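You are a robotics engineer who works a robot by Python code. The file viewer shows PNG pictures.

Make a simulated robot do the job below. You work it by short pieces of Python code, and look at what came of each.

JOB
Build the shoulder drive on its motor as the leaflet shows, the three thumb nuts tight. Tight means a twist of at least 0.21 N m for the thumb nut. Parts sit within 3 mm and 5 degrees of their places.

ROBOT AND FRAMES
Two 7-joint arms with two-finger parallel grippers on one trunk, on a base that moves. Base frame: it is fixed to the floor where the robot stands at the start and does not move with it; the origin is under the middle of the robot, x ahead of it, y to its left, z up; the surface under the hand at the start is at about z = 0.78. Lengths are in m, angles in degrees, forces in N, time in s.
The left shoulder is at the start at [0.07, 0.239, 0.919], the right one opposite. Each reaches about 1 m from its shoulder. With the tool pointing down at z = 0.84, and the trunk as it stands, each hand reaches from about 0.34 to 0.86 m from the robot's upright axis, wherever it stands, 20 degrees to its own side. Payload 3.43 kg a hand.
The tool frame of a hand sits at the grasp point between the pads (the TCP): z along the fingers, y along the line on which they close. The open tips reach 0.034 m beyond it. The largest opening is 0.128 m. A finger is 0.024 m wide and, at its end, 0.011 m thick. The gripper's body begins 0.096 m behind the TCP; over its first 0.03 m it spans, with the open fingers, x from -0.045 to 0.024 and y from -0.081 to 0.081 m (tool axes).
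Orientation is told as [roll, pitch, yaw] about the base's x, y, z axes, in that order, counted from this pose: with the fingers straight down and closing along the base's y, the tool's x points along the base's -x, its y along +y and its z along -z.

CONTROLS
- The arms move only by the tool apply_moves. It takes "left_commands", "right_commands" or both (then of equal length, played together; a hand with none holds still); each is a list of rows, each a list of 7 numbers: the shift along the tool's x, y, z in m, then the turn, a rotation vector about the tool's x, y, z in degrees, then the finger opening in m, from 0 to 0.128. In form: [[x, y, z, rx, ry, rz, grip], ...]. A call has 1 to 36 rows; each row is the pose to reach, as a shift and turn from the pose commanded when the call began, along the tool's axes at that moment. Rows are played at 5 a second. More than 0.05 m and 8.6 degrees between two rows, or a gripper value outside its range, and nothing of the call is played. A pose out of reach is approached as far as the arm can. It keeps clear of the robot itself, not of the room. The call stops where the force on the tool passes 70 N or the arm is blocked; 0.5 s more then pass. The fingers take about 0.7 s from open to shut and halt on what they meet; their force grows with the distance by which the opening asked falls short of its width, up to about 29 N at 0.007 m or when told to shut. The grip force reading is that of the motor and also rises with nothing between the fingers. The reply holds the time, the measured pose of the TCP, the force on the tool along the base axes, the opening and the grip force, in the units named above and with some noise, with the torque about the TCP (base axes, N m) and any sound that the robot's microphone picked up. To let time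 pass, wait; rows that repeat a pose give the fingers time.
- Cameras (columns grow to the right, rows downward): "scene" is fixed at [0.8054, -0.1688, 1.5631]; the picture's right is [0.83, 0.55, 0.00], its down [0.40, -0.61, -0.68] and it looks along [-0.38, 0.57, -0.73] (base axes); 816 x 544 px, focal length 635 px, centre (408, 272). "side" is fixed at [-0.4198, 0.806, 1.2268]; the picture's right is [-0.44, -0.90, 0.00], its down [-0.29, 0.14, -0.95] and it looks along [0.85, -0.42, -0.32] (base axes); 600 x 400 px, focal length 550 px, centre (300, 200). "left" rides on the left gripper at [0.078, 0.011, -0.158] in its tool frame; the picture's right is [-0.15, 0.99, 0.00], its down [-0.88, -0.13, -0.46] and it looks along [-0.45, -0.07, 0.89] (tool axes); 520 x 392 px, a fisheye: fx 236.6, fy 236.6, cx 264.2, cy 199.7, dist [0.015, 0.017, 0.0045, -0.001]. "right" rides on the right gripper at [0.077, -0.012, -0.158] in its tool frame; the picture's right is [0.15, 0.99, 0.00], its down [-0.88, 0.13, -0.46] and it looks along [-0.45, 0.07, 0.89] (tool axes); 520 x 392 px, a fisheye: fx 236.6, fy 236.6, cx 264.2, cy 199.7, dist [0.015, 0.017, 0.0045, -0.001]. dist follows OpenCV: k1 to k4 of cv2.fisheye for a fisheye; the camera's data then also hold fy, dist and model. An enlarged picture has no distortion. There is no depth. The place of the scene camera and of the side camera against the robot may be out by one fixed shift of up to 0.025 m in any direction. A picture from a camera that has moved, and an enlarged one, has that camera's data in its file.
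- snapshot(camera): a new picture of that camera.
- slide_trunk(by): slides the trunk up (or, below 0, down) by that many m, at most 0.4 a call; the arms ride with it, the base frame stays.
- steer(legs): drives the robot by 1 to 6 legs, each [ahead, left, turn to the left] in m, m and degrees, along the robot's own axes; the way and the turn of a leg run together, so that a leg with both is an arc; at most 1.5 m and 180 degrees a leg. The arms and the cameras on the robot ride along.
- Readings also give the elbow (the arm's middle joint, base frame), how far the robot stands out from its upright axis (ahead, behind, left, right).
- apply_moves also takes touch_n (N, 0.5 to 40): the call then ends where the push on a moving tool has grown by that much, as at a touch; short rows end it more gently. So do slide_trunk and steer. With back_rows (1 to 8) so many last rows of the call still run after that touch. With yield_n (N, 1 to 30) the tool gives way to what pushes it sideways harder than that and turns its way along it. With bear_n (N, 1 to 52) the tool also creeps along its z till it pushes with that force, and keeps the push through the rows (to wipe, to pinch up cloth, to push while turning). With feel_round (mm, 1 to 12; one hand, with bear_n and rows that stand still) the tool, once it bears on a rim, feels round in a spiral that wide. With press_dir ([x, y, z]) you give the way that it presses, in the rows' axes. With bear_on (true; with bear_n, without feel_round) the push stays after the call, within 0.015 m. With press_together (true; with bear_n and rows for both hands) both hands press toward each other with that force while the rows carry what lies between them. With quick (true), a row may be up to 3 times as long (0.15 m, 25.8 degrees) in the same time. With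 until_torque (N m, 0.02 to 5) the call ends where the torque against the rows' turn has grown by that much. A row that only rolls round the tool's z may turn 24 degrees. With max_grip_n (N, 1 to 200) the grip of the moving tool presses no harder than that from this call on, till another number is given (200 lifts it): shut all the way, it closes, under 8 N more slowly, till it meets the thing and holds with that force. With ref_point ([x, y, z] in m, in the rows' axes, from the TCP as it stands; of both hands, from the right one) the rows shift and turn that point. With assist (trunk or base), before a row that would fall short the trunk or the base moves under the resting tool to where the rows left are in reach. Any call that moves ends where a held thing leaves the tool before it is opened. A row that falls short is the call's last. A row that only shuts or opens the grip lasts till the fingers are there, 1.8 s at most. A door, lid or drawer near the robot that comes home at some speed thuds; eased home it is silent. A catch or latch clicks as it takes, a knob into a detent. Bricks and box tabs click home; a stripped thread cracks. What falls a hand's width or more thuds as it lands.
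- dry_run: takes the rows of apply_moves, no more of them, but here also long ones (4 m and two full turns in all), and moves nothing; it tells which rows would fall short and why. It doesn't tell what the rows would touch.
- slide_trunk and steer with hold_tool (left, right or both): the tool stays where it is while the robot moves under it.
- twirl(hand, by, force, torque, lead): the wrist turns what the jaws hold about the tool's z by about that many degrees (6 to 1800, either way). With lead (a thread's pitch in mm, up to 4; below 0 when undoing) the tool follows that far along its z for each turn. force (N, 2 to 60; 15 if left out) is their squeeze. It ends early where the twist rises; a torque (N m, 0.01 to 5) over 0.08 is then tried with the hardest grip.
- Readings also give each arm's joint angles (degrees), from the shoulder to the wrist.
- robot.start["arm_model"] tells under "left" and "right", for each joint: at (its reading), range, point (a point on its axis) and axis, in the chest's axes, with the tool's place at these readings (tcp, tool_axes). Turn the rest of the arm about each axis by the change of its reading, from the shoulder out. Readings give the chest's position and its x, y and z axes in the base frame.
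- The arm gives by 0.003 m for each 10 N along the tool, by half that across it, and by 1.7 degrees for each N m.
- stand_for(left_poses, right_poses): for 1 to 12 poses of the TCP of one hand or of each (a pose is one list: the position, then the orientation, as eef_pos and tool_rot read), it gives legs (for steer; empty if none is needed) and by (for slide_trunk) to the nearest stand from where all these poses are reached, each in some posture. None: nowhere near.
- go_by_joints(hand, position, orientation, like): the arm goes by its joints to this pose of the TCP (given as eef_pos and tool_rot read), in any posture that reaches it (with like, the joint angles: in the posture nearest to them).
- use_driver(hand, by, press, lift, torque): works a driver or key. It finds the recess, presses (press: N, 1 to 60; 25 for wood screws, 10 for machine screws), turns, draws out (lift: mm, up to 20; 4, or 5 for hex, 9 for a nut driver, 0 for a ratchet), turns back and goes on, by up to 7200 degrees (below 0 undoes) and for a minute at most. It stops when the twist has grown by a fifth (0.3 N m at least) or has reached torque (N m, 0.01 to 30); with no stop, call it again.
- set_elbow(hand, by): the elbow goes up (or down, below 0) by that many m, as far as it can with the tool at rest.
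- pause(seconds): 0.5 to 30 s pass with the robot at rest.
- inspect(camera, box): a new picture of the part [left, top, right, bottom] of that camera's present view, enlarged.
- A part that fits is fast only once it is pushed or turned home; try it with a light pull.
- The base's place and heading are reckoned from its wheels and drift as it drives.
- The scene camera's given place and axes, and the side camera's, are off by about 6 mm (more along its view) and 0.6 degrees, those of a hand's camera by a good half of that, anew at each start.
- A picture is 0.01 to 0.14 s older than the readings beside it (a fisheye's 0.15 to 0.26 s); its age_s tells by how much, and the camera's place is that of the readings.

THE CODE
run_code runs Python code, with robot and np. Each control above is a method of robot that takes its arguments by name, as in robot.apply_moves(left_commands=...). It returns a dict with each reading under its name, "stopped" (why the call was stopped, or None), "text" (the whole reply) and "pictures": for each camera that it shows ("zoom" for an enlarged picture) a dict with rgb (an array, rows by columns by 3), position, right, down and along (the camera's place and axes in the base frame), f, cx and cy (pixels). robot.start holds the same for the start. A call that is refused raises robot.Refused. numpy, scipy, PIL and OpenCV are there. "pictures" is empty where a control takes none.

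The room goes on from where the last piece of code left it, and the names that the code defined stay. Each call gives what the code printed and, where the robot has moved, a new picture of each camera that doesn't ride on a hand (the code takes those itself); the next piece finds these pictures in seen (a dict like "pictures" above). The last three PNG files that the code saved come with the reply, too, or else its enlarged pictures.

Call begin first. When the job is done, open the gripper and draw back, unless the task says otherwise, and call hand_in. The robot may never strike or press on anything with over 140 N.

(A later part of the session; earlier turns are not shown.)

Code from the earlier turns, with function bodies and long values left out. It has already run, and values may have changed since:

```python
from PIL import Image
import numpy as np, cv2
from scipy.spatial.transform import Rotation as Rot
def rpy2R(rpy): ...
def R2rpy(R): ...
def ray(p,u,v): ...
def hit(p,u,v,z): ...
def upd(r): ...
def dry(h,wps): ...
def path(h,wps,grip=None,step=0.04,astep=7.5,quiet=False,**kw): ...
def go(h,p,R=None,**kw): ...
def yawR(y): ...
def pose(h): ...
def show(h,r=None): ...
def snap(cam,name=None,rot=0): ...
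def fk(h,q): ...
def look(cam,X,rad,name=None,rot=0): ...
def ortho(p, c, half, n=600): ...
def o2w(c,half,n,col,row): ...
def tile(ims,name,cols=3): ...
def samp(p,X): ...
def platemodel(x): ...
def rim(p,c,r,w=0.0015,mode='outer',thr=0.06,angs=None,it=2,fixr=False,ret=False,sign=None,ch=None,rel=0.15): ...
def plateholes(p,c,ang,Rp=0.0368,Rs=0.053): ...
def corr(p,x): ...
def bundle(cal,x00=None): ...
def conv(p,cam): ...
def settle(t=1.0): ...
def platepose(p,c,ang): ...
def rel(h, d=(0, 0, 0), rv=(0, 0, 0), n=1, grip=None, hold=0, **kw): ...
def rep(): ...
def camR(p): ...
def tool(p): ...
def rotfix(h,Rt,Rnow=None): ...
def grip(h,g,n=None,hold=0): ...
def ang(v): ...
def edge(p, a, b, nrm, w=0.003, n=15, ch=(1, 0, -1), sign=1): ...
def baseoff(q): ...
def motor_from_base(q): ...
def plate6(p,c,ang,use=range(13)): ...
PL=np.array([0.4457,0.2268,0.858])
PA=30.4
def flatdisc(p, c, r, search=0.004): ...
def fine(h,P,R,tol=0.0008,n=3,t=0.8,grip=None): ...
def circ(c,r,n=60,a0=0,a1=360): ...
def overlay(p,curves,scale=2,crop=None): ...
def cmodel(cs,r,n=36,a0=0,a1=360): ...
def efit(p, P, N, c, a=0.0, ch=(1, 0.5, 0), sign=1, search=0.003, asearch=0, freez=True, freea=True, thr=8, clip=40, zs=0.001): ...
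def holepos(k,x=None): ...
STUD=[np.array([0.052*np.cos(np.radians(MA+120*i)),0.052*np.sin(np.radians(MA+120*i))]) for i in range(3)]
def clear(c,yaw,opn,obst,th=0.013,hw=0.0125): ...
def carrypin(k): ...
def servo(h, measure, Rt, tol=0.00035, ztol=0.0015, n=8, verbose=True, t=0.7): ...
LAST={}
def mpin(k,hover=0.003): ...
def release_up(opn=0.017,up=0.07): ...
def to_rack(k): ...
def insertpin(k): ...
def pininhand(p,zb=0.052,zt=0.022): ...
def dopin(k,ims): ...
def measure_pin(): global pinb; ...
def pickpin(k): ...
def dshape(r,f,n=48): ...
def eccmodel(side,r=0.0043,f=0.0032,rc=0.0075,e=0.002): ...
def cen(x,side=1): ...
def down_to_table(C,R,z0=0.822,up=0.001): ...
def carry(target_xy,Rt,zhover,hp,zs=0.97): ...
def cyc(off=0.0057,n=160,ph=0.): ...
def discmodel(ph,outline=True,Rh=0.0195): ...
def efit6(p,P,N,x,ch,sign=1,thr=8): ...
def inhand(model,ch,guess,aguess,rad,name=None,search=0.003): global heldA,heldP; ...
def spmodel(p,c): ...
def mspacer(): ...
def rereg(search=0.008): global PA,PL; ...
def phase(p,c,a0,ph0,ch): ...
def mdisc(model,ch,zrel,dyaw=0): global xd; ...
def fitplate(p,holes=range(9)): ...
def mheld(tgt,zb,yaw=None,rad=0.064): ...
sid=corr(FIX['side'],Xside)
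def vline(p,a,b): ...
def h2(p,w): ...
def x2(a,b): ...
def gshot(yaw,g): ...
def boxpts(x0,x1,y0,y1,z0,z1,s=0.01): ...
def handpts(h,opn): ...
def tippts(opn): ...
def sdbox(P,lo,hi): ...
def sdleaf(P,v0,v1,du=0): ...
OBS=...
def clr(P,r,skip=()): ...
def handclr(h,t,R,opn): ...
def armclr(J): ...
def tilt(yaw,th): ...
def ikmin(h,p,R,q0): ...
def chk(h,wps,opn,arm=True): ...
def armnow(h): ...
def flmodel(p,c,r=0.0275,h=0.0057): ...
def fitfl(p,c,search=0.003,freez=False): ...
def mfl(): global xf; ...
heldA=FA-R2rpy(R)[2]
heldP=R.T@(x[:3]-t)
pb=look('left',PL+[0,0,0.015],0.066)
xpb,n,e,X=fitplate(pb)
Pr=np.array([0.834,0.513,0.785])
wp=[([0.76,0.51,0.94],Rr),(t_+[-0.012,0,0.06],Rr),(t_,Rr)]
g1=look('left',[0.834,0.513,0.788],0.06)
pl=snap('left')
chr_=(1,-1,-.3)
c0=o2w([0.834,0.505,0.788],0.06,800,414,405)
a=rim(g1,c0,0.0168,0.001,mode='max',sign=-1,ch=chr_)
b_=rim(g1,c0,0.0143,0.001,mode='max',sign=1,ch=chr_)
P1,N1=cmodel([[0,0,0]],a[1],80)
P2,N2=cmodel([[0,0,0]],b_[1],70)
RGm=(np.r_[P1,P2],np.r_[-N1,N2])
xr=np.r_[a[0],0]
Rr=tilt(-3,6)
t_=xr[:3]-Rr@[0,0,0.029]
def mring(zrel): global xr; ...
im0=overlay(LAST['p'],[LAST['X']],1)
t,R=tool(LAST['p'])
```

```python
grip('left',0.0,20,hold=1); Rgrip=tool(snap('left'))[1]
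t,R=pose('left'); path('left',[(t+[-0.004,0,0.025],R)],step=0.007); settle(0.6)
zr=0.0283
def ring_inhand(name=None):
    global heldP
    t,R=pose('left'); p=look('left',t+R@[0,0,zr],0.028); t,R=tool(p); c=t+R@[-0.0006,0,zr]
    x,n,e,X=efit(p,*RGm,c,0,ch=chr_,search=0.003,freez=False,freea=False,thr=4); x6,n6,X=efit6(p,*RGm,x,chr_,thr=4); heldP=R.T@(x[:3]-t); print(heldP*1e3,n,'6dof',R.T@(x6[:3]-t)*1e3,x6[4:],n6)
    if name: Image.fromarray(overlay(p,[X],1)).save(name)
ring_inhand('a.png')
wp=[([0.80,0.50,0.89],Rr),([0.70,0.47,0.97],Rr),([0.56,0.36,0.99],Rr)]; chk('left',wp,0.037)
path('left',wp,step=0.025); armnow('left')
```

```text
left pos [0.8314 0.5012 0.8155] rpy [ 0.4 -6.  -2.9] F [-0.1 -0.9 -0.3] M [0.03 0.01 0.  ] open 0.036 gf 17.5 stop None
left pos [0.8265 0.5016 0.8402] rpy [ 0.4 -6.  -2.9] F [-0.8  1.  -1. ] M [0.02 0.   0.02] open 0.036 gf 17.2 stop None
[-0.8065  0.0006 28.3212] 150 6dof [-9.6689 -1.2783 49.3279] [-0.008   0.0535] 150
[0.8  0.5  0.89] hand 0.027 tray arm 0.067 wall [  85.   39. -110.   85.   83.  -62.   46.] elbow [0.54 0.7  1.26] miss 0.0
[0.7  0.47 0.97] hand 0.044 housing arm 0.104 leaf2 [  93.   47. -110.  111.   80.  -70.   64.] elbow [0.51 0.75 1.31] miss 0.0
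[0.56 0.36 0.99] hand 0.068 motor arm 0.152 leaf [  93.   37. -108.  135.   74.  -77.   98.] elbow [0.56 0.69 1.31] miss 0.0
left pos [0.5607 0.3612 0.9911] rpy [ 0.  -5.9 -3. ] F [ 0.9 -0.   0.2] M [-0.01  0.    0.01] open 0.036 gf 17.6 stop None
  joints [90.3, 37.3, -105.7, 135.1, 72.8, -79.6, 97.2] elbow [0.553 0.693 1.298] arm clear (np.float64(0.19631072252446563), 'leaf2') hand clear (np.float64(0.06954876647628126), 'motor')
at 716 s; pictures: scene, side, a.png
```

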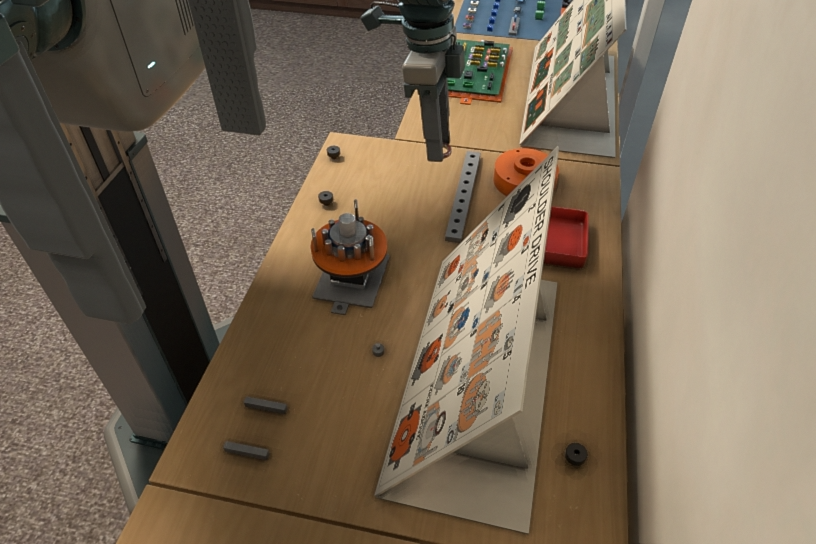

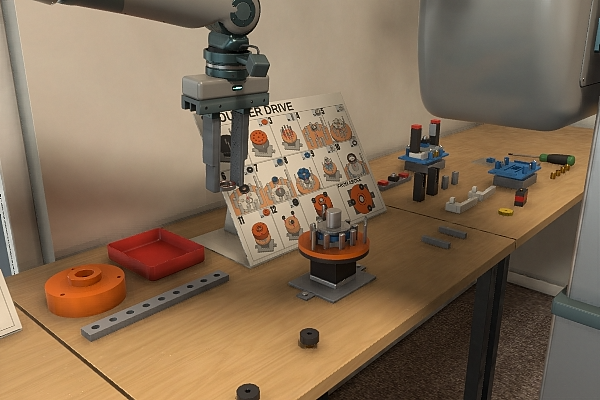

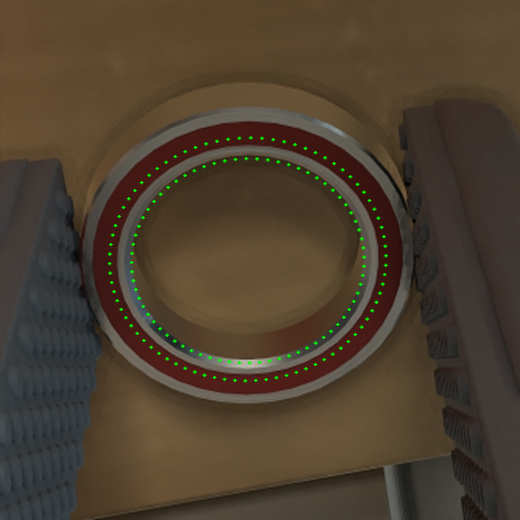

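```python
sq=look('side',PL+[0,0,0.028],0.05); sq.update({k:sid[k] for k in('position','right','down','along')})
Image.fromarray(cv2.resize(sq['rgb'],None,fx=2,fy=2,interpolation=cv2.INTER_CUBIC)).save('b.png')
Rt=yawR(-50)@yawR(R2rpy(Rgrip)[2]).T@Rgrip
wp=[(np.r_[PL[:2],0.94]-Rt@heldP,Rt)]; chk('left',[([0.5,0.3,0.99],Rt)]+wp,0.037); dry('left',[([0.5,0.3,0.99],Rt)]+wp)
path('left',[([0.5,0.3,0.99],Rt),(np.r_[PL[:2],0.95]-Rt@heldP,Rt),(np.r_[PL[:2],0.935]-Rt@heldP,Rt)],step=0.025); settle(); armnow('left')
p=look('left',PL+[0,0,0.02],0.068); x,n,e,X=fitplate(p); print(x,n)
Image.fromarray(overlay(p,[X],2)).save('a.png')
```

```text
[0.5  0.3  0.99] hand 0.034 motor arm 0.17 leaf2 [  91.   28. -109.  140.   71.  -75.   65.] elbow [0.59 0.63 1.31] miss 0.0
[0.4432 0.2301 0.9681] hand 0.013 motor arm 0.134 leaf2 [  86.   13. -108.  141.   67.  -81.   81.] elbow [0.61 0.52 1.26] miss 0.0
every row is in reach
left pos [0.4438 0.2306 0.9611] rpy [  0.2  -5.9 -49.9] F [-0.3  0.6  0.2] M [-0.01 -0.02  0.03] open 0.036 gf 17.3 stop None
  joints [85.9, 12.6, -108.4, 140.9, 66.2, -80.5, 81.5] elbow [0.616 0.521 1.256] arm clear (np.float64(0.137639827850286), 'leaf2') hand clear (np.float64(0.006340753807148269), 'motor')
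[ 0.4464  0.2276  0.8577 30.4569] 75
at 720 s; pictures: scene, side, b.png, a.png
```

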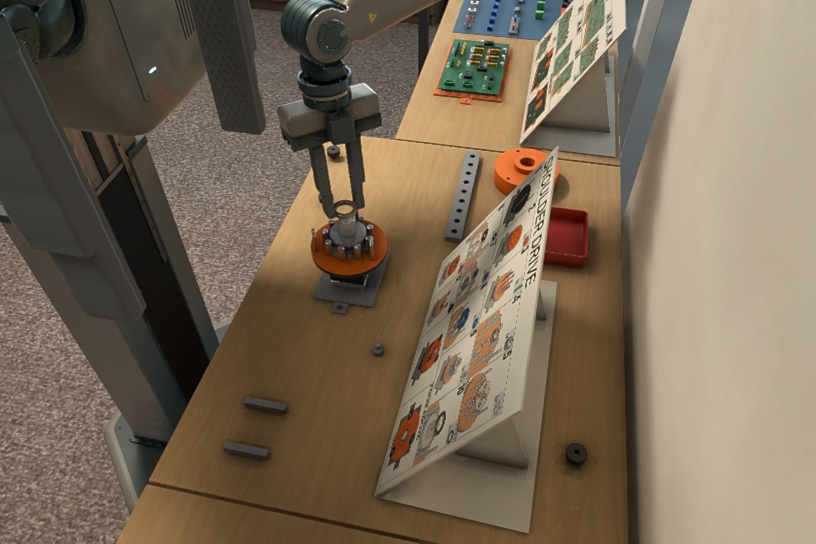

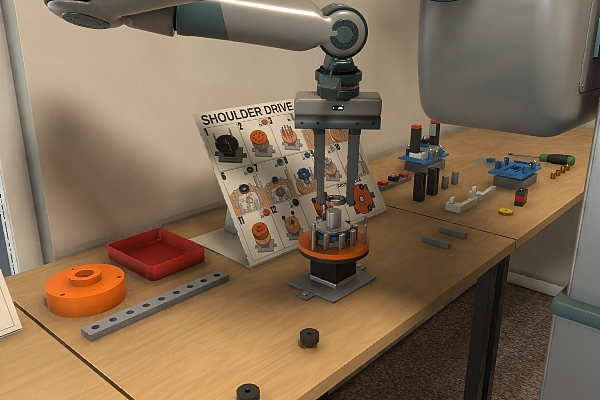

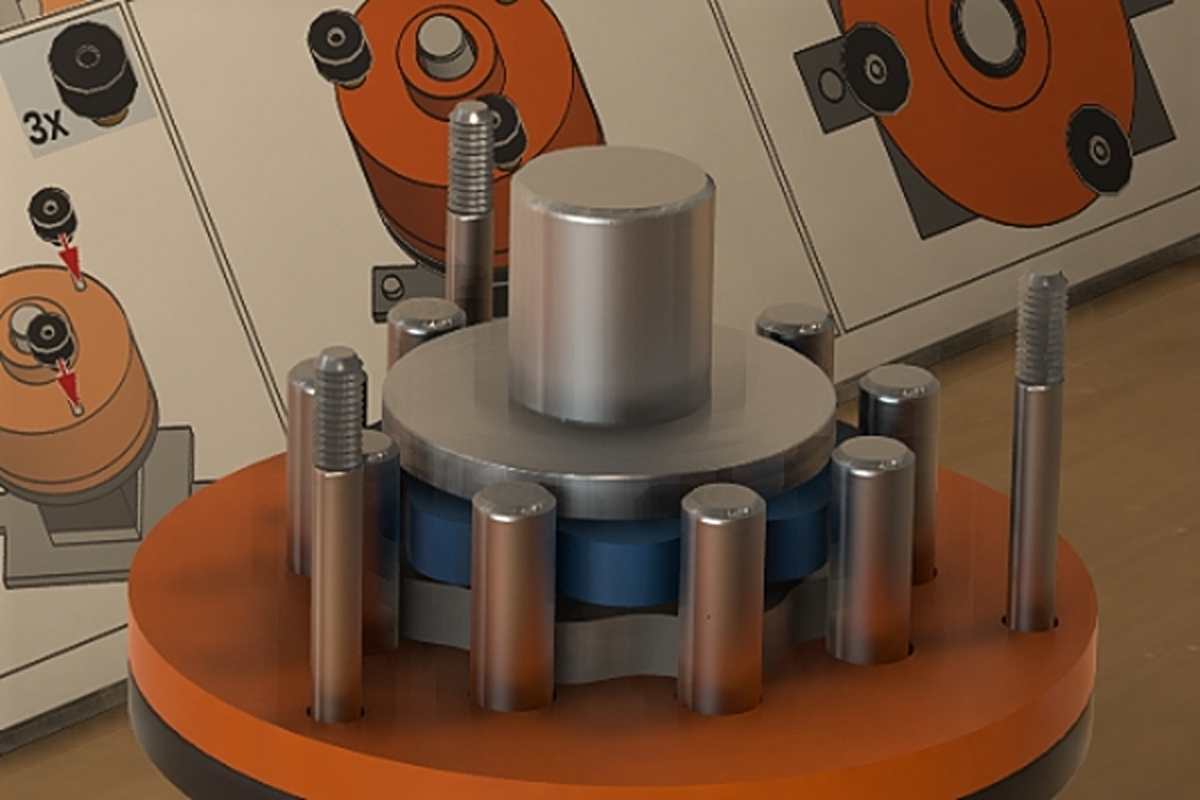

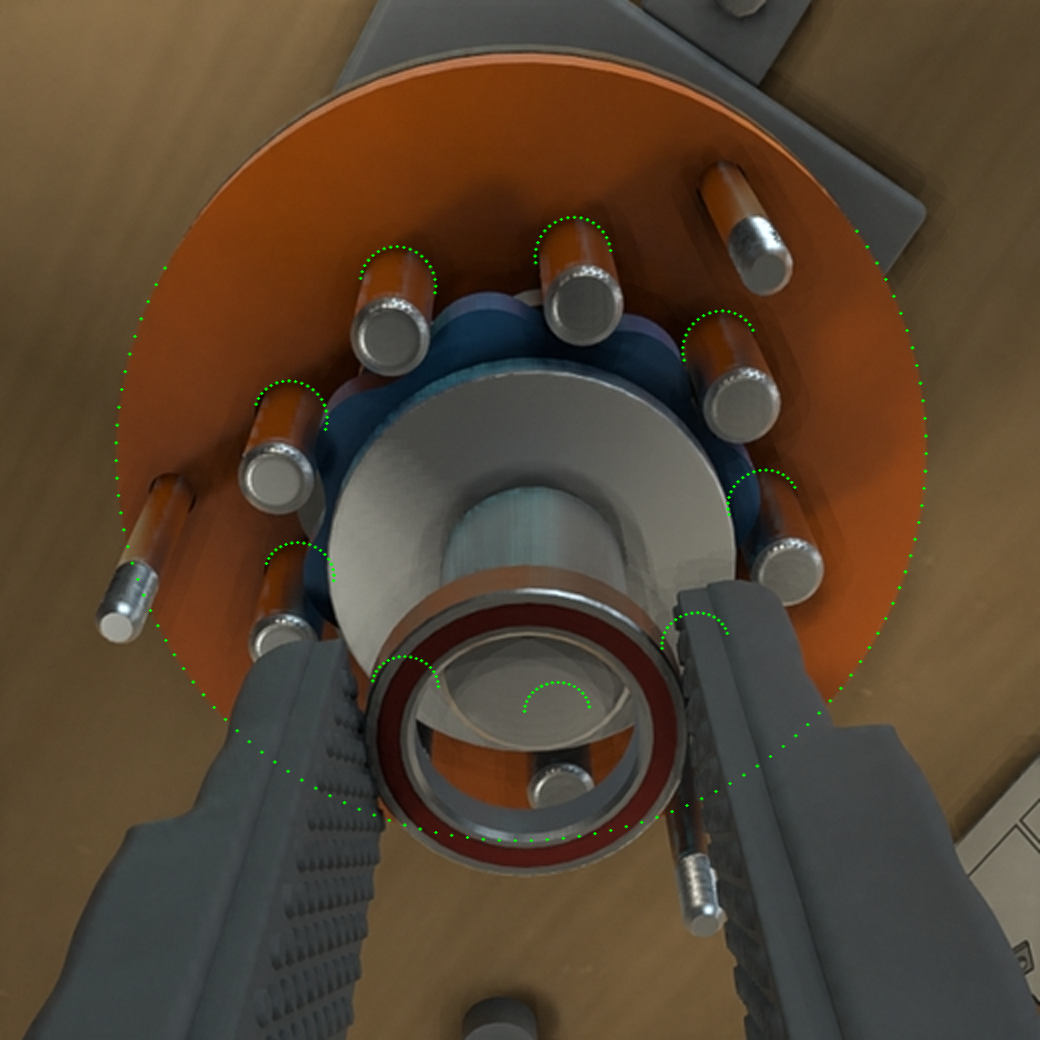

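```python
def zon(p,w,xy_):
    o,d=ray(p,*w); s=((np.array(xy_)-o[:2])@d[:2])/(d[:2]@d[:2]); return o[2]+s*d[2]
c2=PL[:2]
zs_=[zon(sq,(1031/2,623/2),c2+STUD[1]),zon(sq,(335/2,712/2),c2+STUD[0])]; zp=np.mean(zs_); print('plate',zs_)
print('stud tips',zon(sq,(1047/2,276/2),c2+STUD[1])-zp,zon(sq,(339/2,353/2),c2+STUD[0])-zp,'shaft top',zon(sq,(613/2,177/2),c2)-zp,'flange top',zon(sq,(609/2,395/2),c2)-zp,'pin top',zon(sq,(722/2,497/2),holepos(3)[:2])-zp)
for dz in (0.026,0.027,0.028,0.029):
    P,N=cmodel([[0,0,0]],0.0275,120); 
    print(dz,[(rim(q,xx[:3]+[0,0,dz],0.0274,0.001,mode='max',ch=[0,0,1],sign=-1,angs=ang(PL-q['position'])+np.linspace(-110,110,60))[0]-xx[:3])[:2]*1e3 for q,xx in((pb,xpb),)], (lambda o:((o[0]-x[:3])[:2]*1e3,o[1]))(rim(p,x[:3]+[0,0,dz],0.0274,0.0015,mode='max',ch=[1,0,0],sign=-1,angs=130+np.r_[np.linspace(-110,-45,25),np.linspace(45,110,25)])))
```

```text
plate [np.float64(0.8580716650734237), np.float64(0.8588416346695626)]
stud tips 0.04477936772310631 0.04592994415374663 shaft top 0.053878147106596996 flange top 0.025557760341280433 pin top 0.025829285187771944
0.026 [array([ 0.8442, -0.0613])] (array([0.9676, 0.0731]), np.float64(0.027861882097206435))
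0.027 [array([ 0.6448, -0.0185])] (array([0.7071, 0.4401]), np.float64(0.027733443608736603))
0.028 [array([0.4586, 0.0261])] (array([0.4606, 0.7956]), np.float64(0.02760204448647005))
0.029 [array([0.2586, 0.0741])] (array([0.2182, 1.143 ]), np.float64(0.02747801878125846))
at 720 s; pictures: none, as the robot has not moved
```

```python
TR=np.array([0.0009,0.0001])
ok,d=servo('left',mheld(TR,0.063,None,0.068),Rt,tol=0.00035,n=10)
r=rel('left',(0,0,-0.014),n=12,touch_n=4,yield_n=1.5); show('left'); settle(0.5)
d=mheld(TR,0.0326,None,0.068)(); print(d[0]*1e3)
tile([look('side',PL+[0,0,0.045],0.04)['rgb'],look('left',PL+[0,0,0.052],0.03)['rgb']],'a.png')
```

```text
err [  1.95   0.22 -12.06] None [  0.3  -6.  -49.9]
  err [ 1.17  0.28 -1.87] None [  0.1  -5.9 -49.9]
  err [-0.33  0.25 -0.57] None [  0.1  -5.9 -49.9]
  err [ 0.02 -0.56 -1.03] None [  0.1  -5.9 -50. ]
  err [ 0.36  0.71 -0.66] None [  0.2  -5.8 -50. ]
  err [ 0.29  0.72 -0.61] None [  0.2  -5.8 -50. ]
  err [ 0.03 -1.06 -1.06] None [  0.1  -5.9 -50. ]
  err [-0.02  0.13 -0.39] None [  0.1  -5.9 -50. ]
left pos [0.4442 0.2304 0.9356] rpy [  0.2  -5.9 -49.9] F [ 0.2 -0.4 -0.1] M [0.   0.01 0.01] open 0.036 gf 17.3 stop None
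[  0.2931   0.1014 -16.7974]
at 732 s; pictures: scene, side, a.png
```

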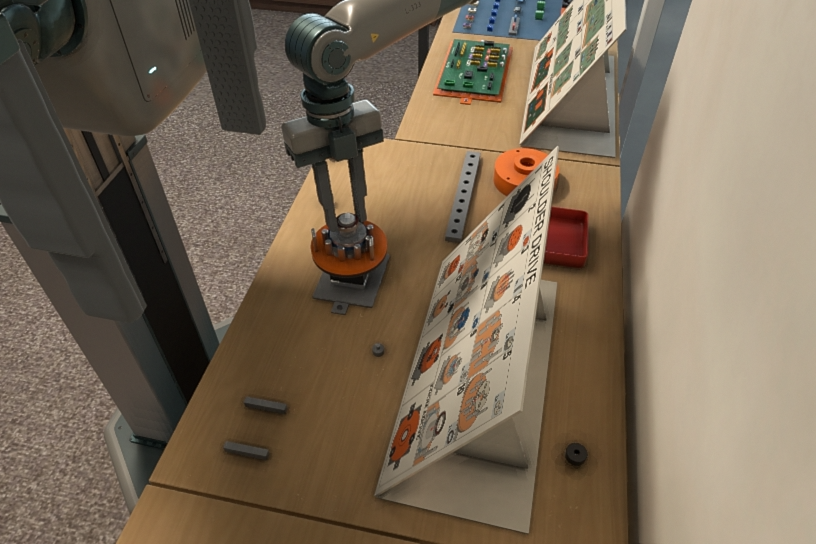

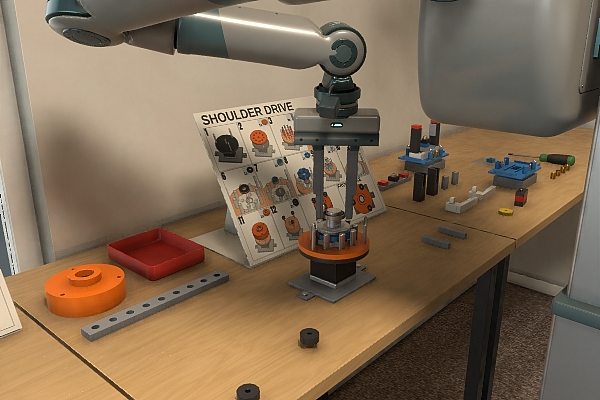

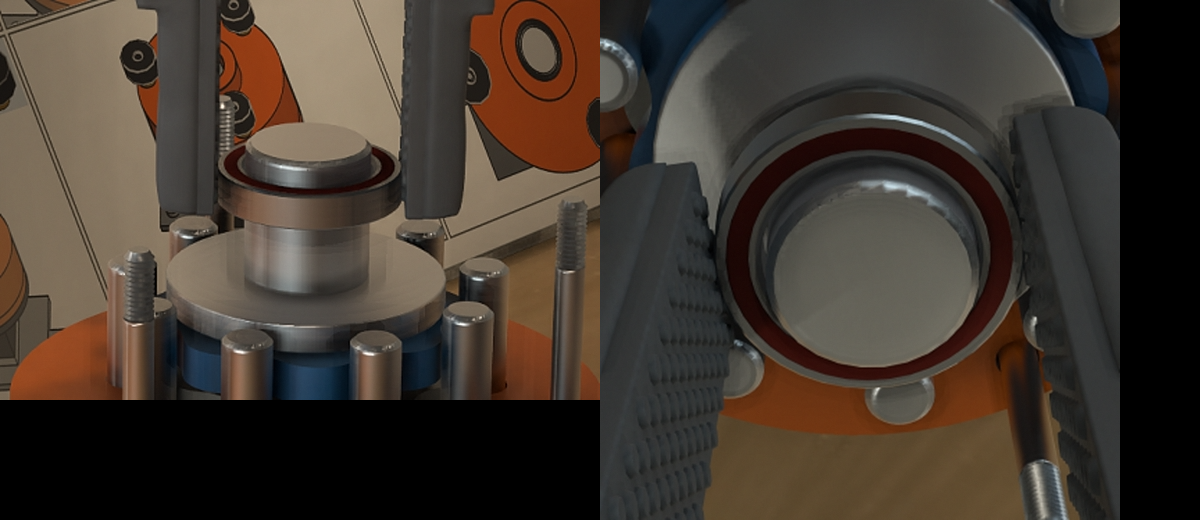

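```python
r=rel('left',(0,0,-0.014),n=10,touch_n=5,yield_n=2); show('left'); settle(0.5)
ok,d=servo('left',mheld(np.array([-0.0002,0.0003]),0.0355,None,0.068),Rt,tol=0.0004,ztol=0.002,n=6); show('left')
r=rel('left',(0,0,-0.007),n=7,touch_n=4); show('left'); settle(0.5)
d=mheld(np.array([0,0.0003]),0.0326,None,0.068)(); print(d[0]*1e3)
grip('left',0.046,hold=1); r=rel('left',(0,0,0.035),n=6,touch_n=5); assert not r['stopped']
go('left',[0.48,0.227,0.98],yawR(0),grip=0.1); settle()
pb=look('left',PL+[0,0,0.015],0.066); xpb,n,e,X=fitplate(pb); print(xpb,n)
x,n,e,X2=efit(pb,*RGm,xpb[:3]+[0,0,0.0326],0,ch=chr_,search=0.002,freez=False,freea=False,thr=4); print((x[:3]-xpb[:3])*1e3,n)
tile([overlay(pb,[X,X2],1),look('side',PL+[0,0,0.028],0.04)['rgb']],'a.png')
```

```text
left pos [0.4452 0.2299 0.9214] rpy [  0.2  -5.9 -49.9] F [0.6 0.3 0.4] M [-0.01 -0.01 -0.01] open 0.036 gf 17.2 stop None
  err [-0.92  0.45 -0.19] None [  0.3  -5.9 -49.9]
  err [-0.9   0.46 -0.27] None [  0.3  -5.9 -49.9]
  err [ 0.39 -0.18  0.56] None [  0.2  -5.8 -50. ]
  err [-0.08 -0.18 -0.06] None [  0.2  -5.8 -50. ]
left pos [0.4431 0.2307 0.9218] rpy [  0.2  -5.9 -49.9] F [ 0.  -0.4 -0.7] M [ 0.04 -0.01 -0.01] open 0.036 gf 17.2 stop None
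left pos [0.4441 0.2302 0.9193] rpy [  0.2  -5.9 -49.9] F [-1.  -0.6 -0.3] M [-0.02 -0.03  0.03] open 0.036 gf 17.2 stop stopped in row 5 (left hand): the force on the tool changed by as much as was asked; the commanded pose now lies on the row's line, as far along as the tool got
[ 0.0848  0.0589 -0.9949]
left pos [0.4439 0.2302 0.9192] rpy [  0.2  -5.8 -50. ] F [ 0.7 -0.1  1.2] M [ 0.03  0.01 -0.04] open 0.0459 gf 0.0 stop None
left pos [0.4804 0.2272 0.9799] rpy [0.1 0.  0.1] F [ 0.3 -0.8  0. ] M [ 0.01  0.01 -0.03] open 0.0998 gf 0.1 stop None
[ 0.4471  0.2281  0.8568 30.4103] 130
[-0.0217 -0.0393 32.6   ] 75
at 746 s; pictures: scene, side, a.png
```

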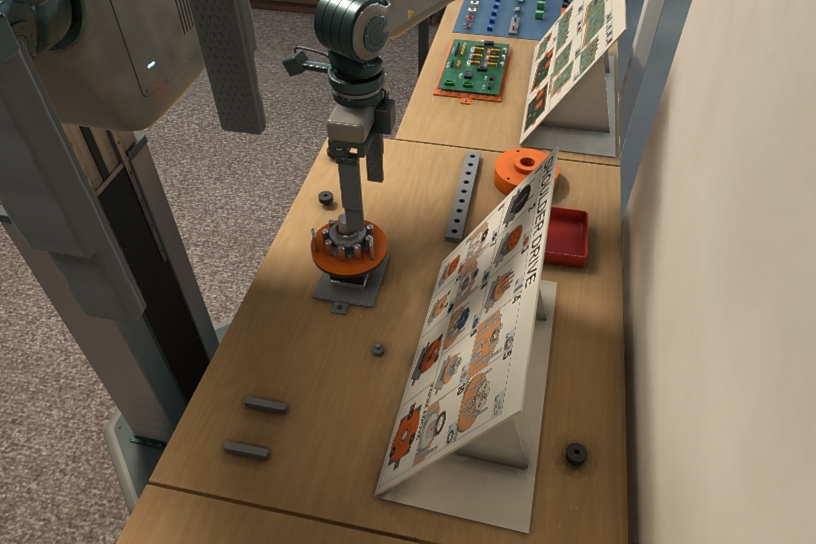

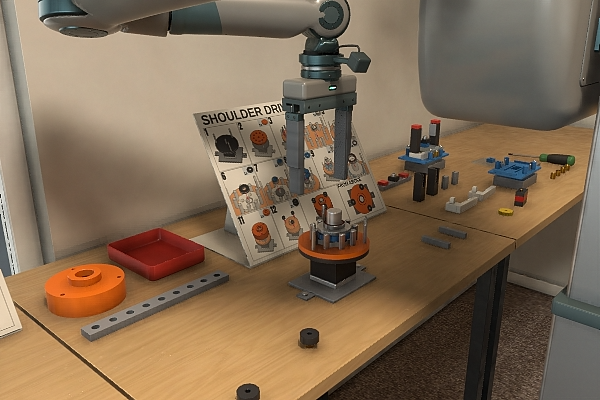

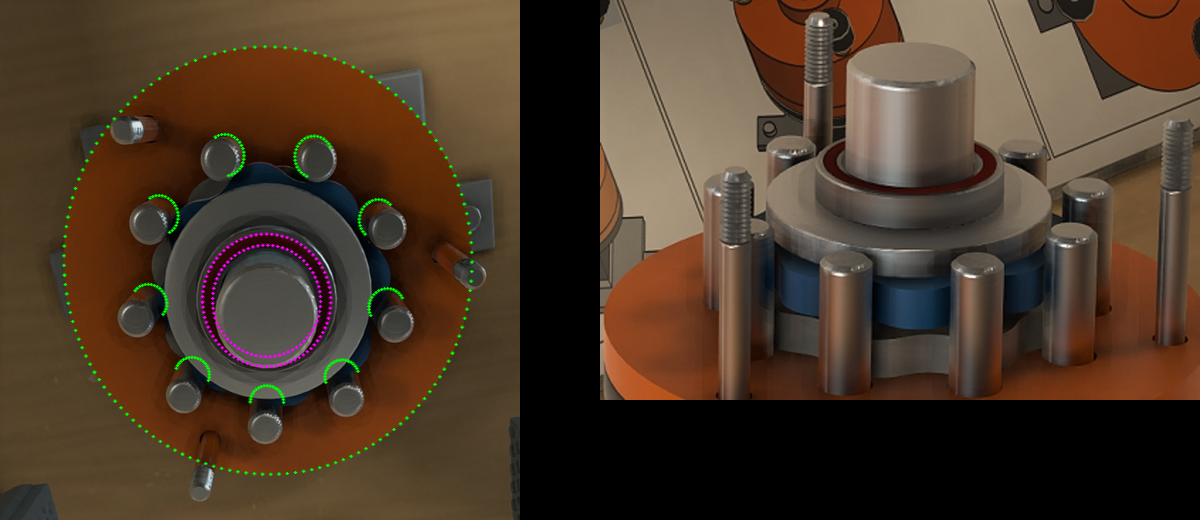

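```python
Hc=np.array([0.692,0.545,0.814])
path('left',[([0.52,0.30,1.01],yawR(0)),([0.66,0.52,0.98],yawR(0)),([0.70,0.54,0.92],yawR(0))],grip=0.11); settle(); armnow('left')
h1=look('left',Hc,0.07)
go('left',[0.69,0.53,0.92],rpy2R([20,0,0])); settle(); armnow('left'); h2_=look('left',Hc,0.07)
tile([h1['rgb'],h2_['rgb'],ortho(h1,Hc,0.07,520),ortho(h2_,Hc,0.07,520)],'a.png',2); look('side',Hc,0.07,'b.png');
```

```text
left pos [0.7004 0.5378 0.9205] rpy [-0.1 -0.1 -0.1] F [-0.2 -0.   0.1] M [0.01 0.03 0.04] open 0.1098 gf 0.0 stop None
  joints [81.6, 51.9, -101.5, 103.0, 80.5, -73.5, 53.1] elbow [0.478 0.779 1.258] arm clear (np.float64(0.09397135987780249), 'leaf2') hand clear (np.float64(0.04808447116961312), 'leaf2')
left pos [0.6912 0.5304 0.9197] rpy [20.   0.  -0.1] F [-0.1 -0.5 -1. ] M [-0.01  0.    0.01] open 0.1098 gf 0.0 stop None
  joints [83.8, 42.2, -107.3, 105.2, 71.3, -89.1, 67.1] elbow [0.53  0.721 1.259] arm clear (np.float64(0.12036638770818314), 'leaf2') hand clear (np.float64(0.04778255939528865), 'housing')
at 753 s; pictures: scene, side, a.png, b.png
```

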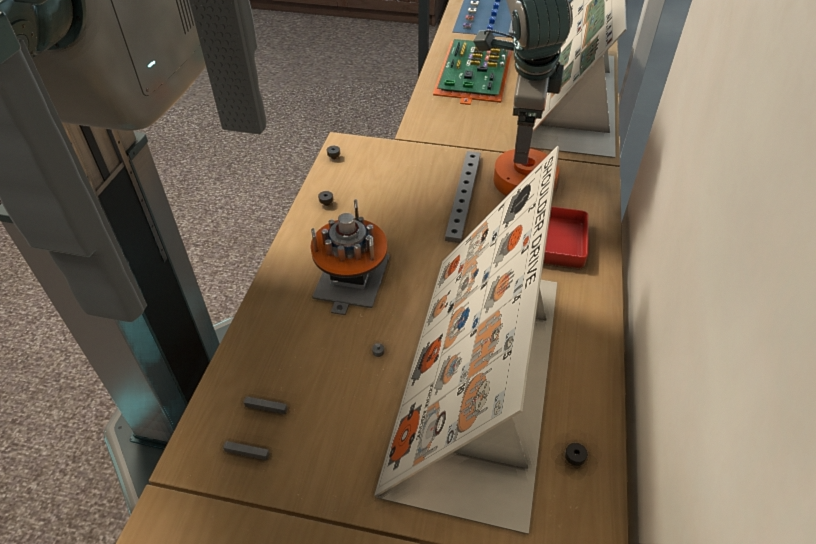

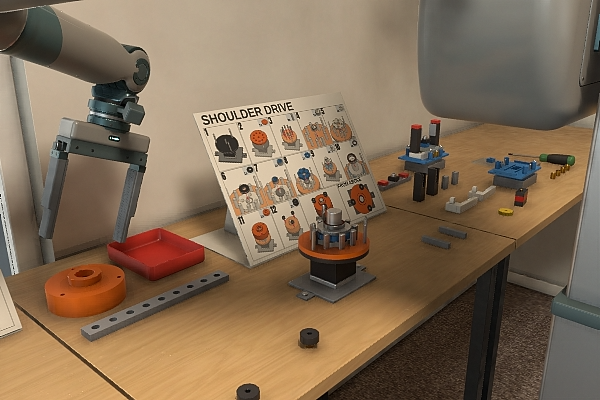

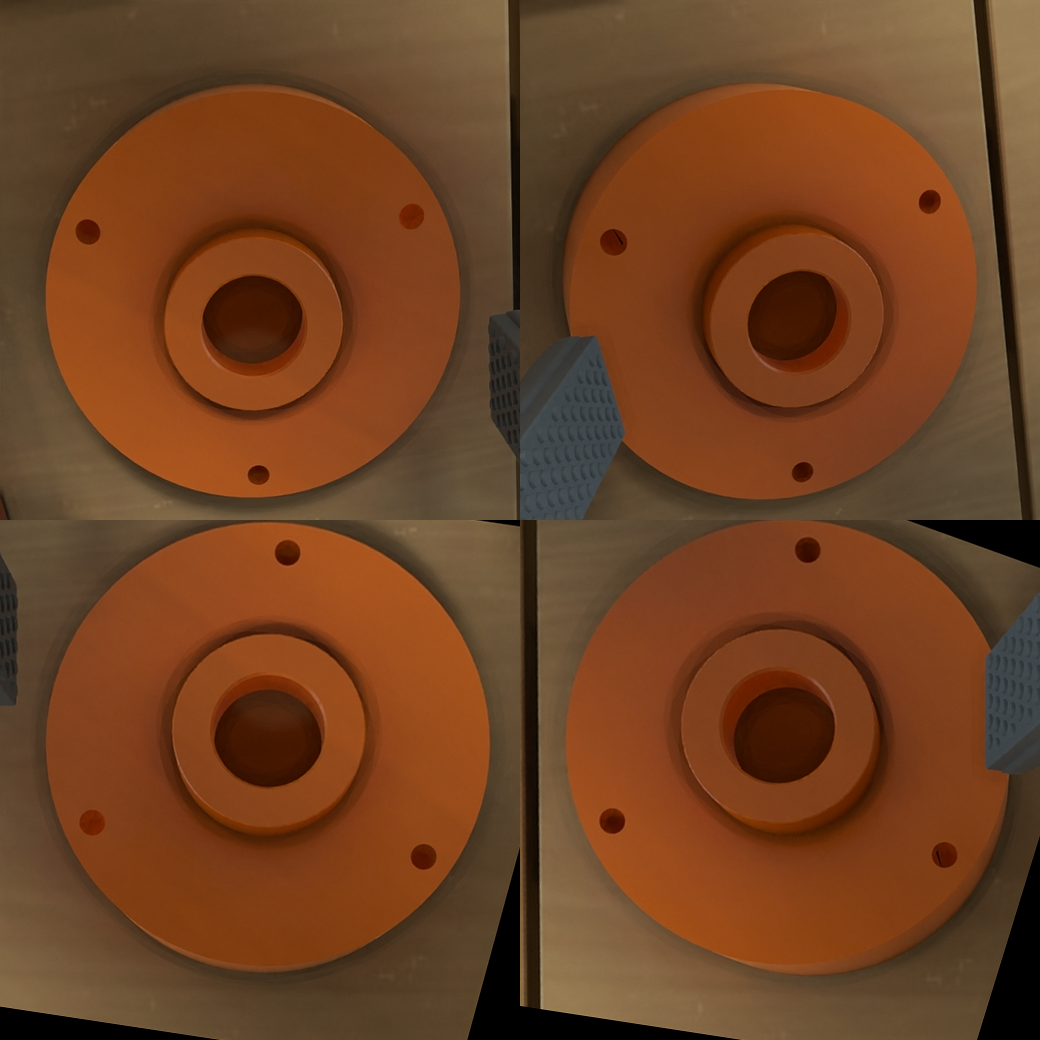

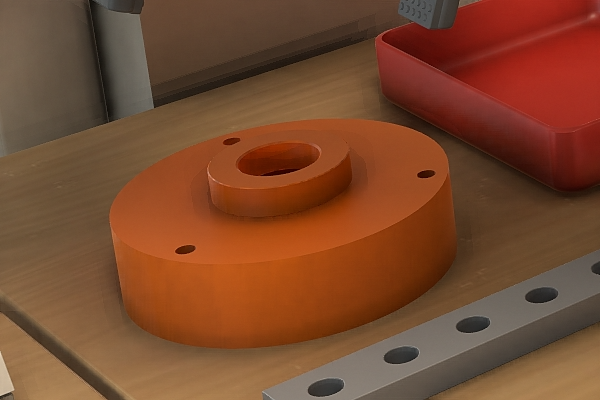

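```python
HH=np.array([[0.052*np.cos(a),0.052*np.sin(a),0] for a in np.radians([0,120,240])])
def fithous(p,c,a,search=0.003):
    P,N=cmodel(HH,0.00345,40); P3,N3=cmodel([[0,0,0]],0.06,120); Rz=Rot.from_euler('z',a,degrees=True).as_matrix()
    keep=((p['position']-c-P3@Rz.T)*(N3@Rz.T)).sum(1)<-0.002
    return efit(p,np.r_[P,P3[keep]],np.r_[N,-N3[keep]],c,a,ch=(1,.3,-.8),search=search,asearch=1,thr=4,clip=25,zs=0.002)
for q in (h1,h2_):
    xh,n,e,X=fithous(q,np.array([0.6905,0.5428,0.813]),-5.9); print(xh,n,e)
    for dz in (0.010,0.012): print('  boss',dz,rim(q,xh[:3]+[0,0,dz],0.025,0.002,mode='max',sign=-1,ch=[1,.5,0],angs=ang(xh[:3]-q['position'])+np.linspace(-90,90,50)))
Rg=yawR(xh[3]+29.8)
wp=[([xh[0],xh[1],0.9],Rg),([xh[0],xh[1],0.87],Rg)]; chk('left',wp+[([xh[0],xh[1],0.848],Rg)],0.066)
path('left',wp,grip=0.066,step=0.02); settle()
def mh():
    global xh
    p=look('left',xh[:3],0.068); xh,n,e,X=fithous(p,xh[:3],xh[3]); t,R=tool(p); LAST.update(p=p,X=X,n=n); assert n>60,n
    return xh[:3]-(t+R@[0,0,0.0358]),R,xh[3]+29.8-R2rpy(R)[2]
ok,d=servo('left',mh,Rg,tol=0.0006,ztol=0.0009,n=8); show('left'); print(LAST['n'])
tile([overlay(LAST['p'],[LAST['X']],1),look('side',Hc,0.06)['rgb']],'a.png')
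```

```text
[ 0.6885  0.5393  0.8124 -6.5934] 6 0.06463447854826611
  boss 0.01 (array([0.6903, 0.5368, 0.8224]), np.float64(0.022215645340512853), np.float64(0.0003813139583764176))
  boss 0.012 (array([0.7029, 0.5281, 0.8244]), np.float64(0.010276709984880623), np.float64(9.036671660500248e-05))
[ 0.6878  0.5449  0.8125 -7.1633] 5 0.009512090927951326
  boss 0.01 (array([0.6843, 0.5448, 0.8225]), np.float64(0.026409759512818654), np.float64(2.9149398128116427e-05))
  boss 0.012 (array([0.7007, 0.5478, 0.8245]), np.float64(0.020325751341576926), np.float64(6.109043531134228e-05))
[0.6878 0.5449 0.9   ] hand 0.041 housing arm 0.087 leaf2 [  78.   53. -100.  103.   78.  -72.   76.] elbow [0.47 0.78 1.24] miss 0.0
[0.6878 0.5449 0.87  ] hand 0.011 housing arm 0.083 leaf2 [  75.   52. -101.  101.   76.  -70.   75.] elbow [0.47 0.78 1.23] miss 0.0
[0.6878 0.5449 0.848 ] hand -0.011 housing arm 0.073 leaf2 [  73.   51. -102.   99.   75.  -68.   75.] elbow [0.47 0.77 1.22] miss 0.0
left pos [0.6872 0.5461 0.871 ] rpy [-0.1  0.  22.6] F [ 0.4 -0.4 -0.3] M [-0.02 -0.   -0.01] open 0.0664 gf 0.1 stop None
Traceback (most recent call last):
  File "code101", line 17, in <module>
    ok,d=servo('left',mh,Rg,tol=0.0006,ztol=0.0009,n=8); show('left'); print(LAST['n'])
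         ~~~~~^^^^^^^^^^^^^^^^^^^^^^^^^^^^^^^^^^^^^^^^^
  File "code35", line 5, in servo
    d,R,dy=measure(); d=np.array(d,float)
           ~~~~~~~^^
  File "code101", line 15, in mh
    p=look('left',xh[:3],0.068); xh,n,e,X=fithous(p,xh[:3],xh[3]); t,R=tool(p); LAST.update(p=p,X=X,n=n); assert n>60,n
                                                                                                                 ^^^^
AssertionError: 11
at 756 s; pictures: scene, side, 1389_zoom.png
```

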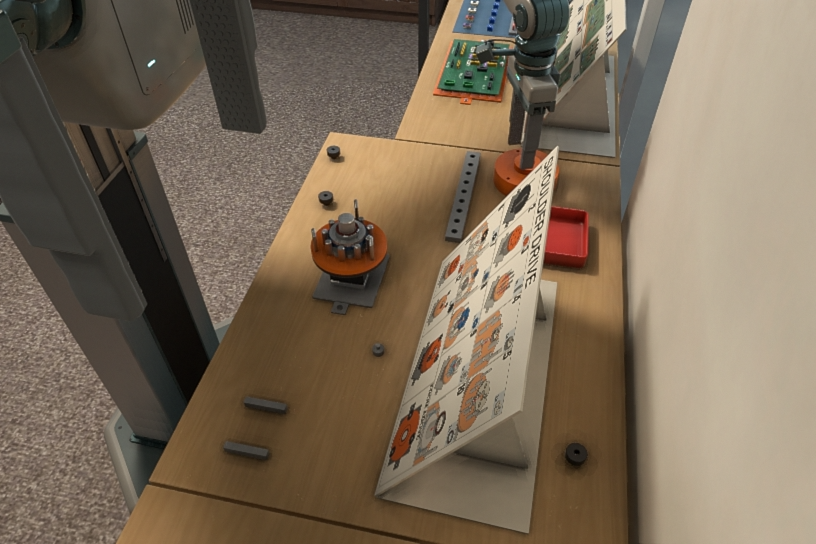

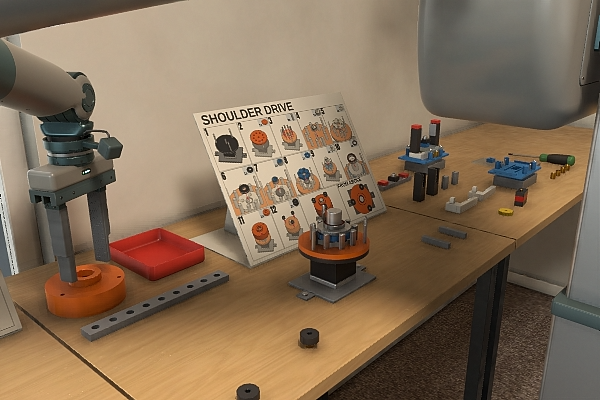

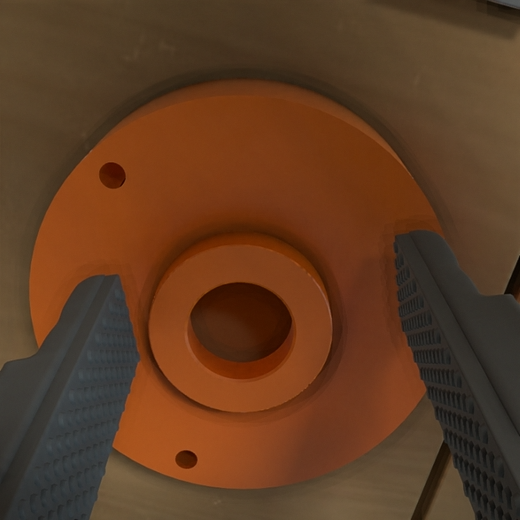

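```python
for q in (h1,h2_):
    xh,n,e,X=fithous(q,np.array([0.7018,0.5428,0.813]),-5.9); print(xh,n,e)
    for dz in (0.010,0.012): print('  boss',dz,rim(q,xh[:3]+[0,0,dz],0.025,0.002,mode='max',sign=-1,ch=[1,.5,0],angs=ang(xh[:3]-q['position'])+np.linspace(-90,90,50)))
assert n>100
Rg=yawR(xh[3]+29.8); go('left',[xh[0],xh[1],0.87],Rg); settle()
ok,d=servo('left',mh,Rg,tol=0.0006,ztol=0.0009,n=8); show('left'); print(LAST['n']); armnow('left')
tile([overlay(LAST['p'],[LAST['X']],1),look('side',xh[:3],0.06)['rgb']],'a.png')
```

```text
[ 0.7019  0.5429  0.8134 -5.8979] 195 0.03864344837772849
  boss 0.01 (array([0.7024, 0.5429, 0.8234]), np.float64(0.025115252058303308), np.float64(3.3884804091350446e-05))
  boss 0.012 (array([0.7018, 0.5429, 0.8254]), np.float64(0.024901550132953656), np.float64(3.338396715298411e-05))
[ 0.7022  0.5428  0.8141 -5.8256] 191 0.039638710781087105
  boss 0.01 (array([0.7028, 0.5432, 0.8241]), np.float64(0.02515469392953115), np.float64(3.212446343309541e-05))
  boss 0.012 (array([0.7021, 0.5427, 0.8261]), np.float64(0.024942606733990777), np.float64(3.79813179234266e-05))
left pos [0.7007 0.5427 0.8676] rpy [-0.1  0.1 24.2] F [ 0.3 -1.4  0.7] M [-0.04  0.01 -0.01] open 0.0664 gf 0.1 stop None
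  err [  0.44   0.7  -19.63] -0.24 [-0.2  0.1 24. ]
  err [ 0.85  0.19 -1.7 ] -0.25 [-0.2  0.  24.1]
  err [ 0.27 -0.47 -1.13] -0.22 [-0.1  0.2 24.2]
  err [-0.63 -0.03 -0.28] -0.22 [-0.2  0.1 24.1]
  err [-0.69 -0.09 -0.15] -0.21 [-0.2  0.1 24.1]
  err [ 0.58 -0.33  0.72] -0.25 [-0.1  0.1 24.1]
  err [ 0.56  0.19 -0.59] -0.23 [-0.1  0.1 24. ]
left pos [0.7011 0.5421 0.8496] rpy [-0.1  0.1 24.2] F [-0.5 -0.5  0.3] M [0.02 0.   0.  ] open 0.0664 gf 0.0 stop None
150
  joints [73.8, 49.9, -100.7, 97.4, 75.8, -68.6, 75.5] elbow [0.481 0.764 1.214] arm clear (np.float64(0.0704127571741327), 'leaf2') hand clear (np.float64(-0.009801473504413516), 'housing')
at 765 s; pictures: scene, side, a.png
```

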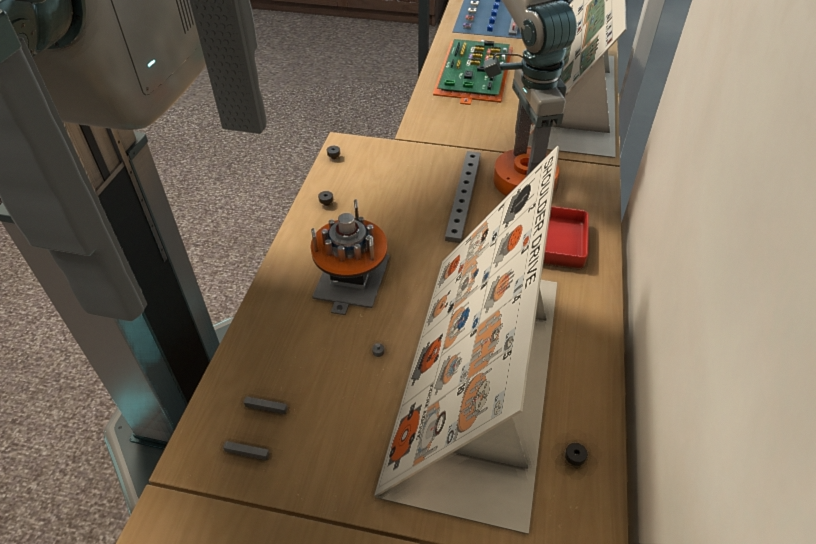

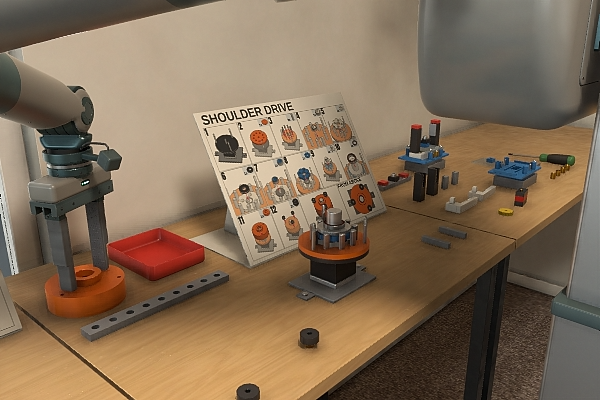

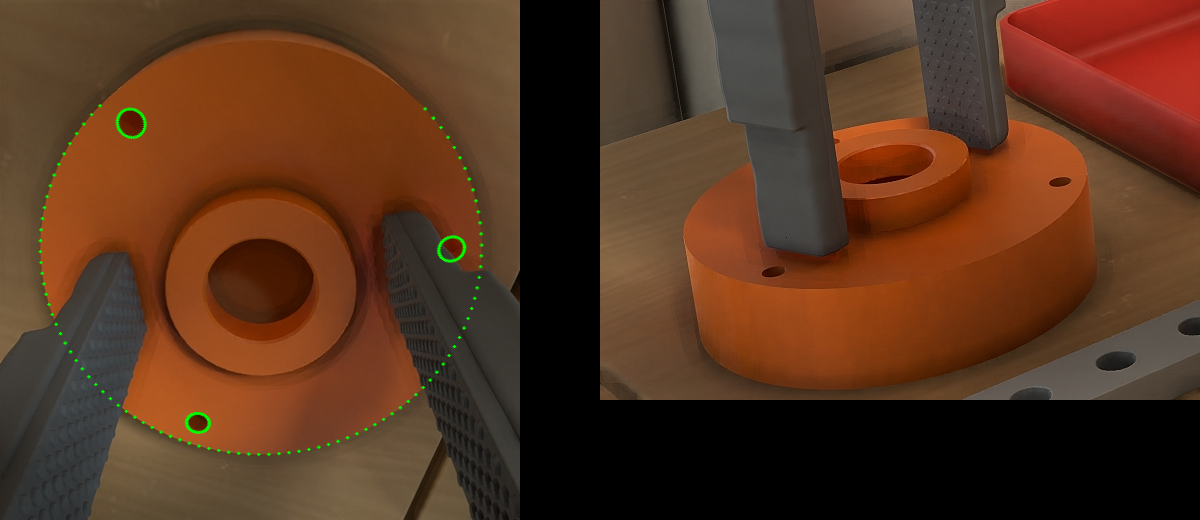

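```python
grip('left',0.0,29,hold=1); rel('left',(0,0,0.025),n=5); settle(); show('left')
def hous_inhand(name=None):
    global heldP,heldA
    t,R=pose('left'); p=look('left',t+R@[0,0,0.0364],0.068); t,R=tool(p); x,n,e,X=fithous(p,t+R@[0,0,0.0364],R2rpy(R)[2]-30,0.002); heldP=R.T@(x[:3]-t); heldA=x[3]-R2rpy(R)[2]
    P,N=cmodel(HH,0.00345,40); P3,N3=cmodel([[0,0,0]],0.06,120); Rz=Rot.from_euler('z',x[3],degrees=True).as_matrix(); keep=((p['position']-x[:3]-P3@Rz.T)*(N3@Rz.T)).sum(1)<-0.002
    x6,n6,X6=efit6(p,np.r_[P,P3[keep]],np.r_[N,-N3[keep]],x,(1,.3,-.8),thr=4)
    print('in hand',heldP*1e3,heldA,n,'tilt',x6[4:],n6,'tool',R2rpy(R))
    if name: Image.fromarray(overlay(p,[X],1)).save(name)
hous_inhand()
OBS.pop('housing',None)
Rt=yawR(-29.8+(PA-30.3)-heldA); print(R2rpy(Rt))
wp=[([0.69,0.53,0.93],Rg),([0.60,0.44,1.0],yawR(10)),([0.50,0.31,1.0],Rt),([PL[0],PL[1],1.0],Rt)]; chk('left',wp,0.05); dry('left',wp)
path('left',wp,step=0.02,astep=4); settle(); armnow('left'); hous_inhand('a.png')
tile([look('side',PL+[0,0,0.05],0.07)['rgb'],look('scene',PL+[0,0,0.05],0.07)['rgb']],'b.png')
```

```text
left pos [0.701  0.5424 0.8493] rpy [-0.1  0.1 24.2] F [-0.3  0.  -0.2] M [-0.04 -0.01  0.01] open 0.0486 gf 29.0 stop None
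left pos [0.703  0.5424 0.8757] rpy [ 0.   0.2 24.2] F [-0.2  0.2 -1.1] M [0.02 0.02 0.03] open 0.0486 gf 29.3 stop None
in hand [-0.154  -0.0267 36.1265] -30.046222182226277 173 tilt [0.1397 0.0283] 176 tool [-0.0008  0.1599 24.1439]
[0.     0.     0.0474]
[0.69 0.53 0.93] hand 0.052 leaf2 arm 0.1 leaf2 [  81.   52. -100.  105.   80.  -75.   79.] elbow [0.48 0.78 1.26] miss 0.0
[0.6  0.44 1.  ] hand 0.077 leaf2 arm 0.126 leaf2 [ 86.  49. -98. 126.  81. -82.  88.] elbow [0.5  0.76 1.29] miss 0.0
[0.5  0.31 1.  ] hand 0.046 motor arm 0.155 leaf2 [ 84.  29. -98. 137.  78. -86. 109.] elbow [0.58 0.64 1.26] miss 0.0
[0.4457 0.2274 1.    ] hand 0.046 motor arm 0.133 leaf2 [ 82.  13. -98. 137.  78. -89. 125.] elbow [0.61 0.52 1.25] miss 0.0
every row is in reach
left pos [0.4432 0.2255 0.997 ] rpy [ 0.2 -0.2  0.2] F [ 0.2 -0.2 -0.9] M [-0.01 -0.05  0.03] open 0.0486 gf 29.3 stop None
  joints [81.7, 12.3, -97.8, 137.7, 77.3, -90.0, 126.4] elbow [0.614 0.522 1.244] arm clear (np.float64(0.14119247406242813), 'leaf2') hand clear (np.float64(0.04312832961186286), 'motor')
in hand [-0.1428  0.0295 35.9098] -30.10345152217963 159 tilt [ 0.1671 -0.3226] 166 tool [ 0.1523 -0.2132  0.2195]
at 776 s; pictures: scene, side, a.png, b.png
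```

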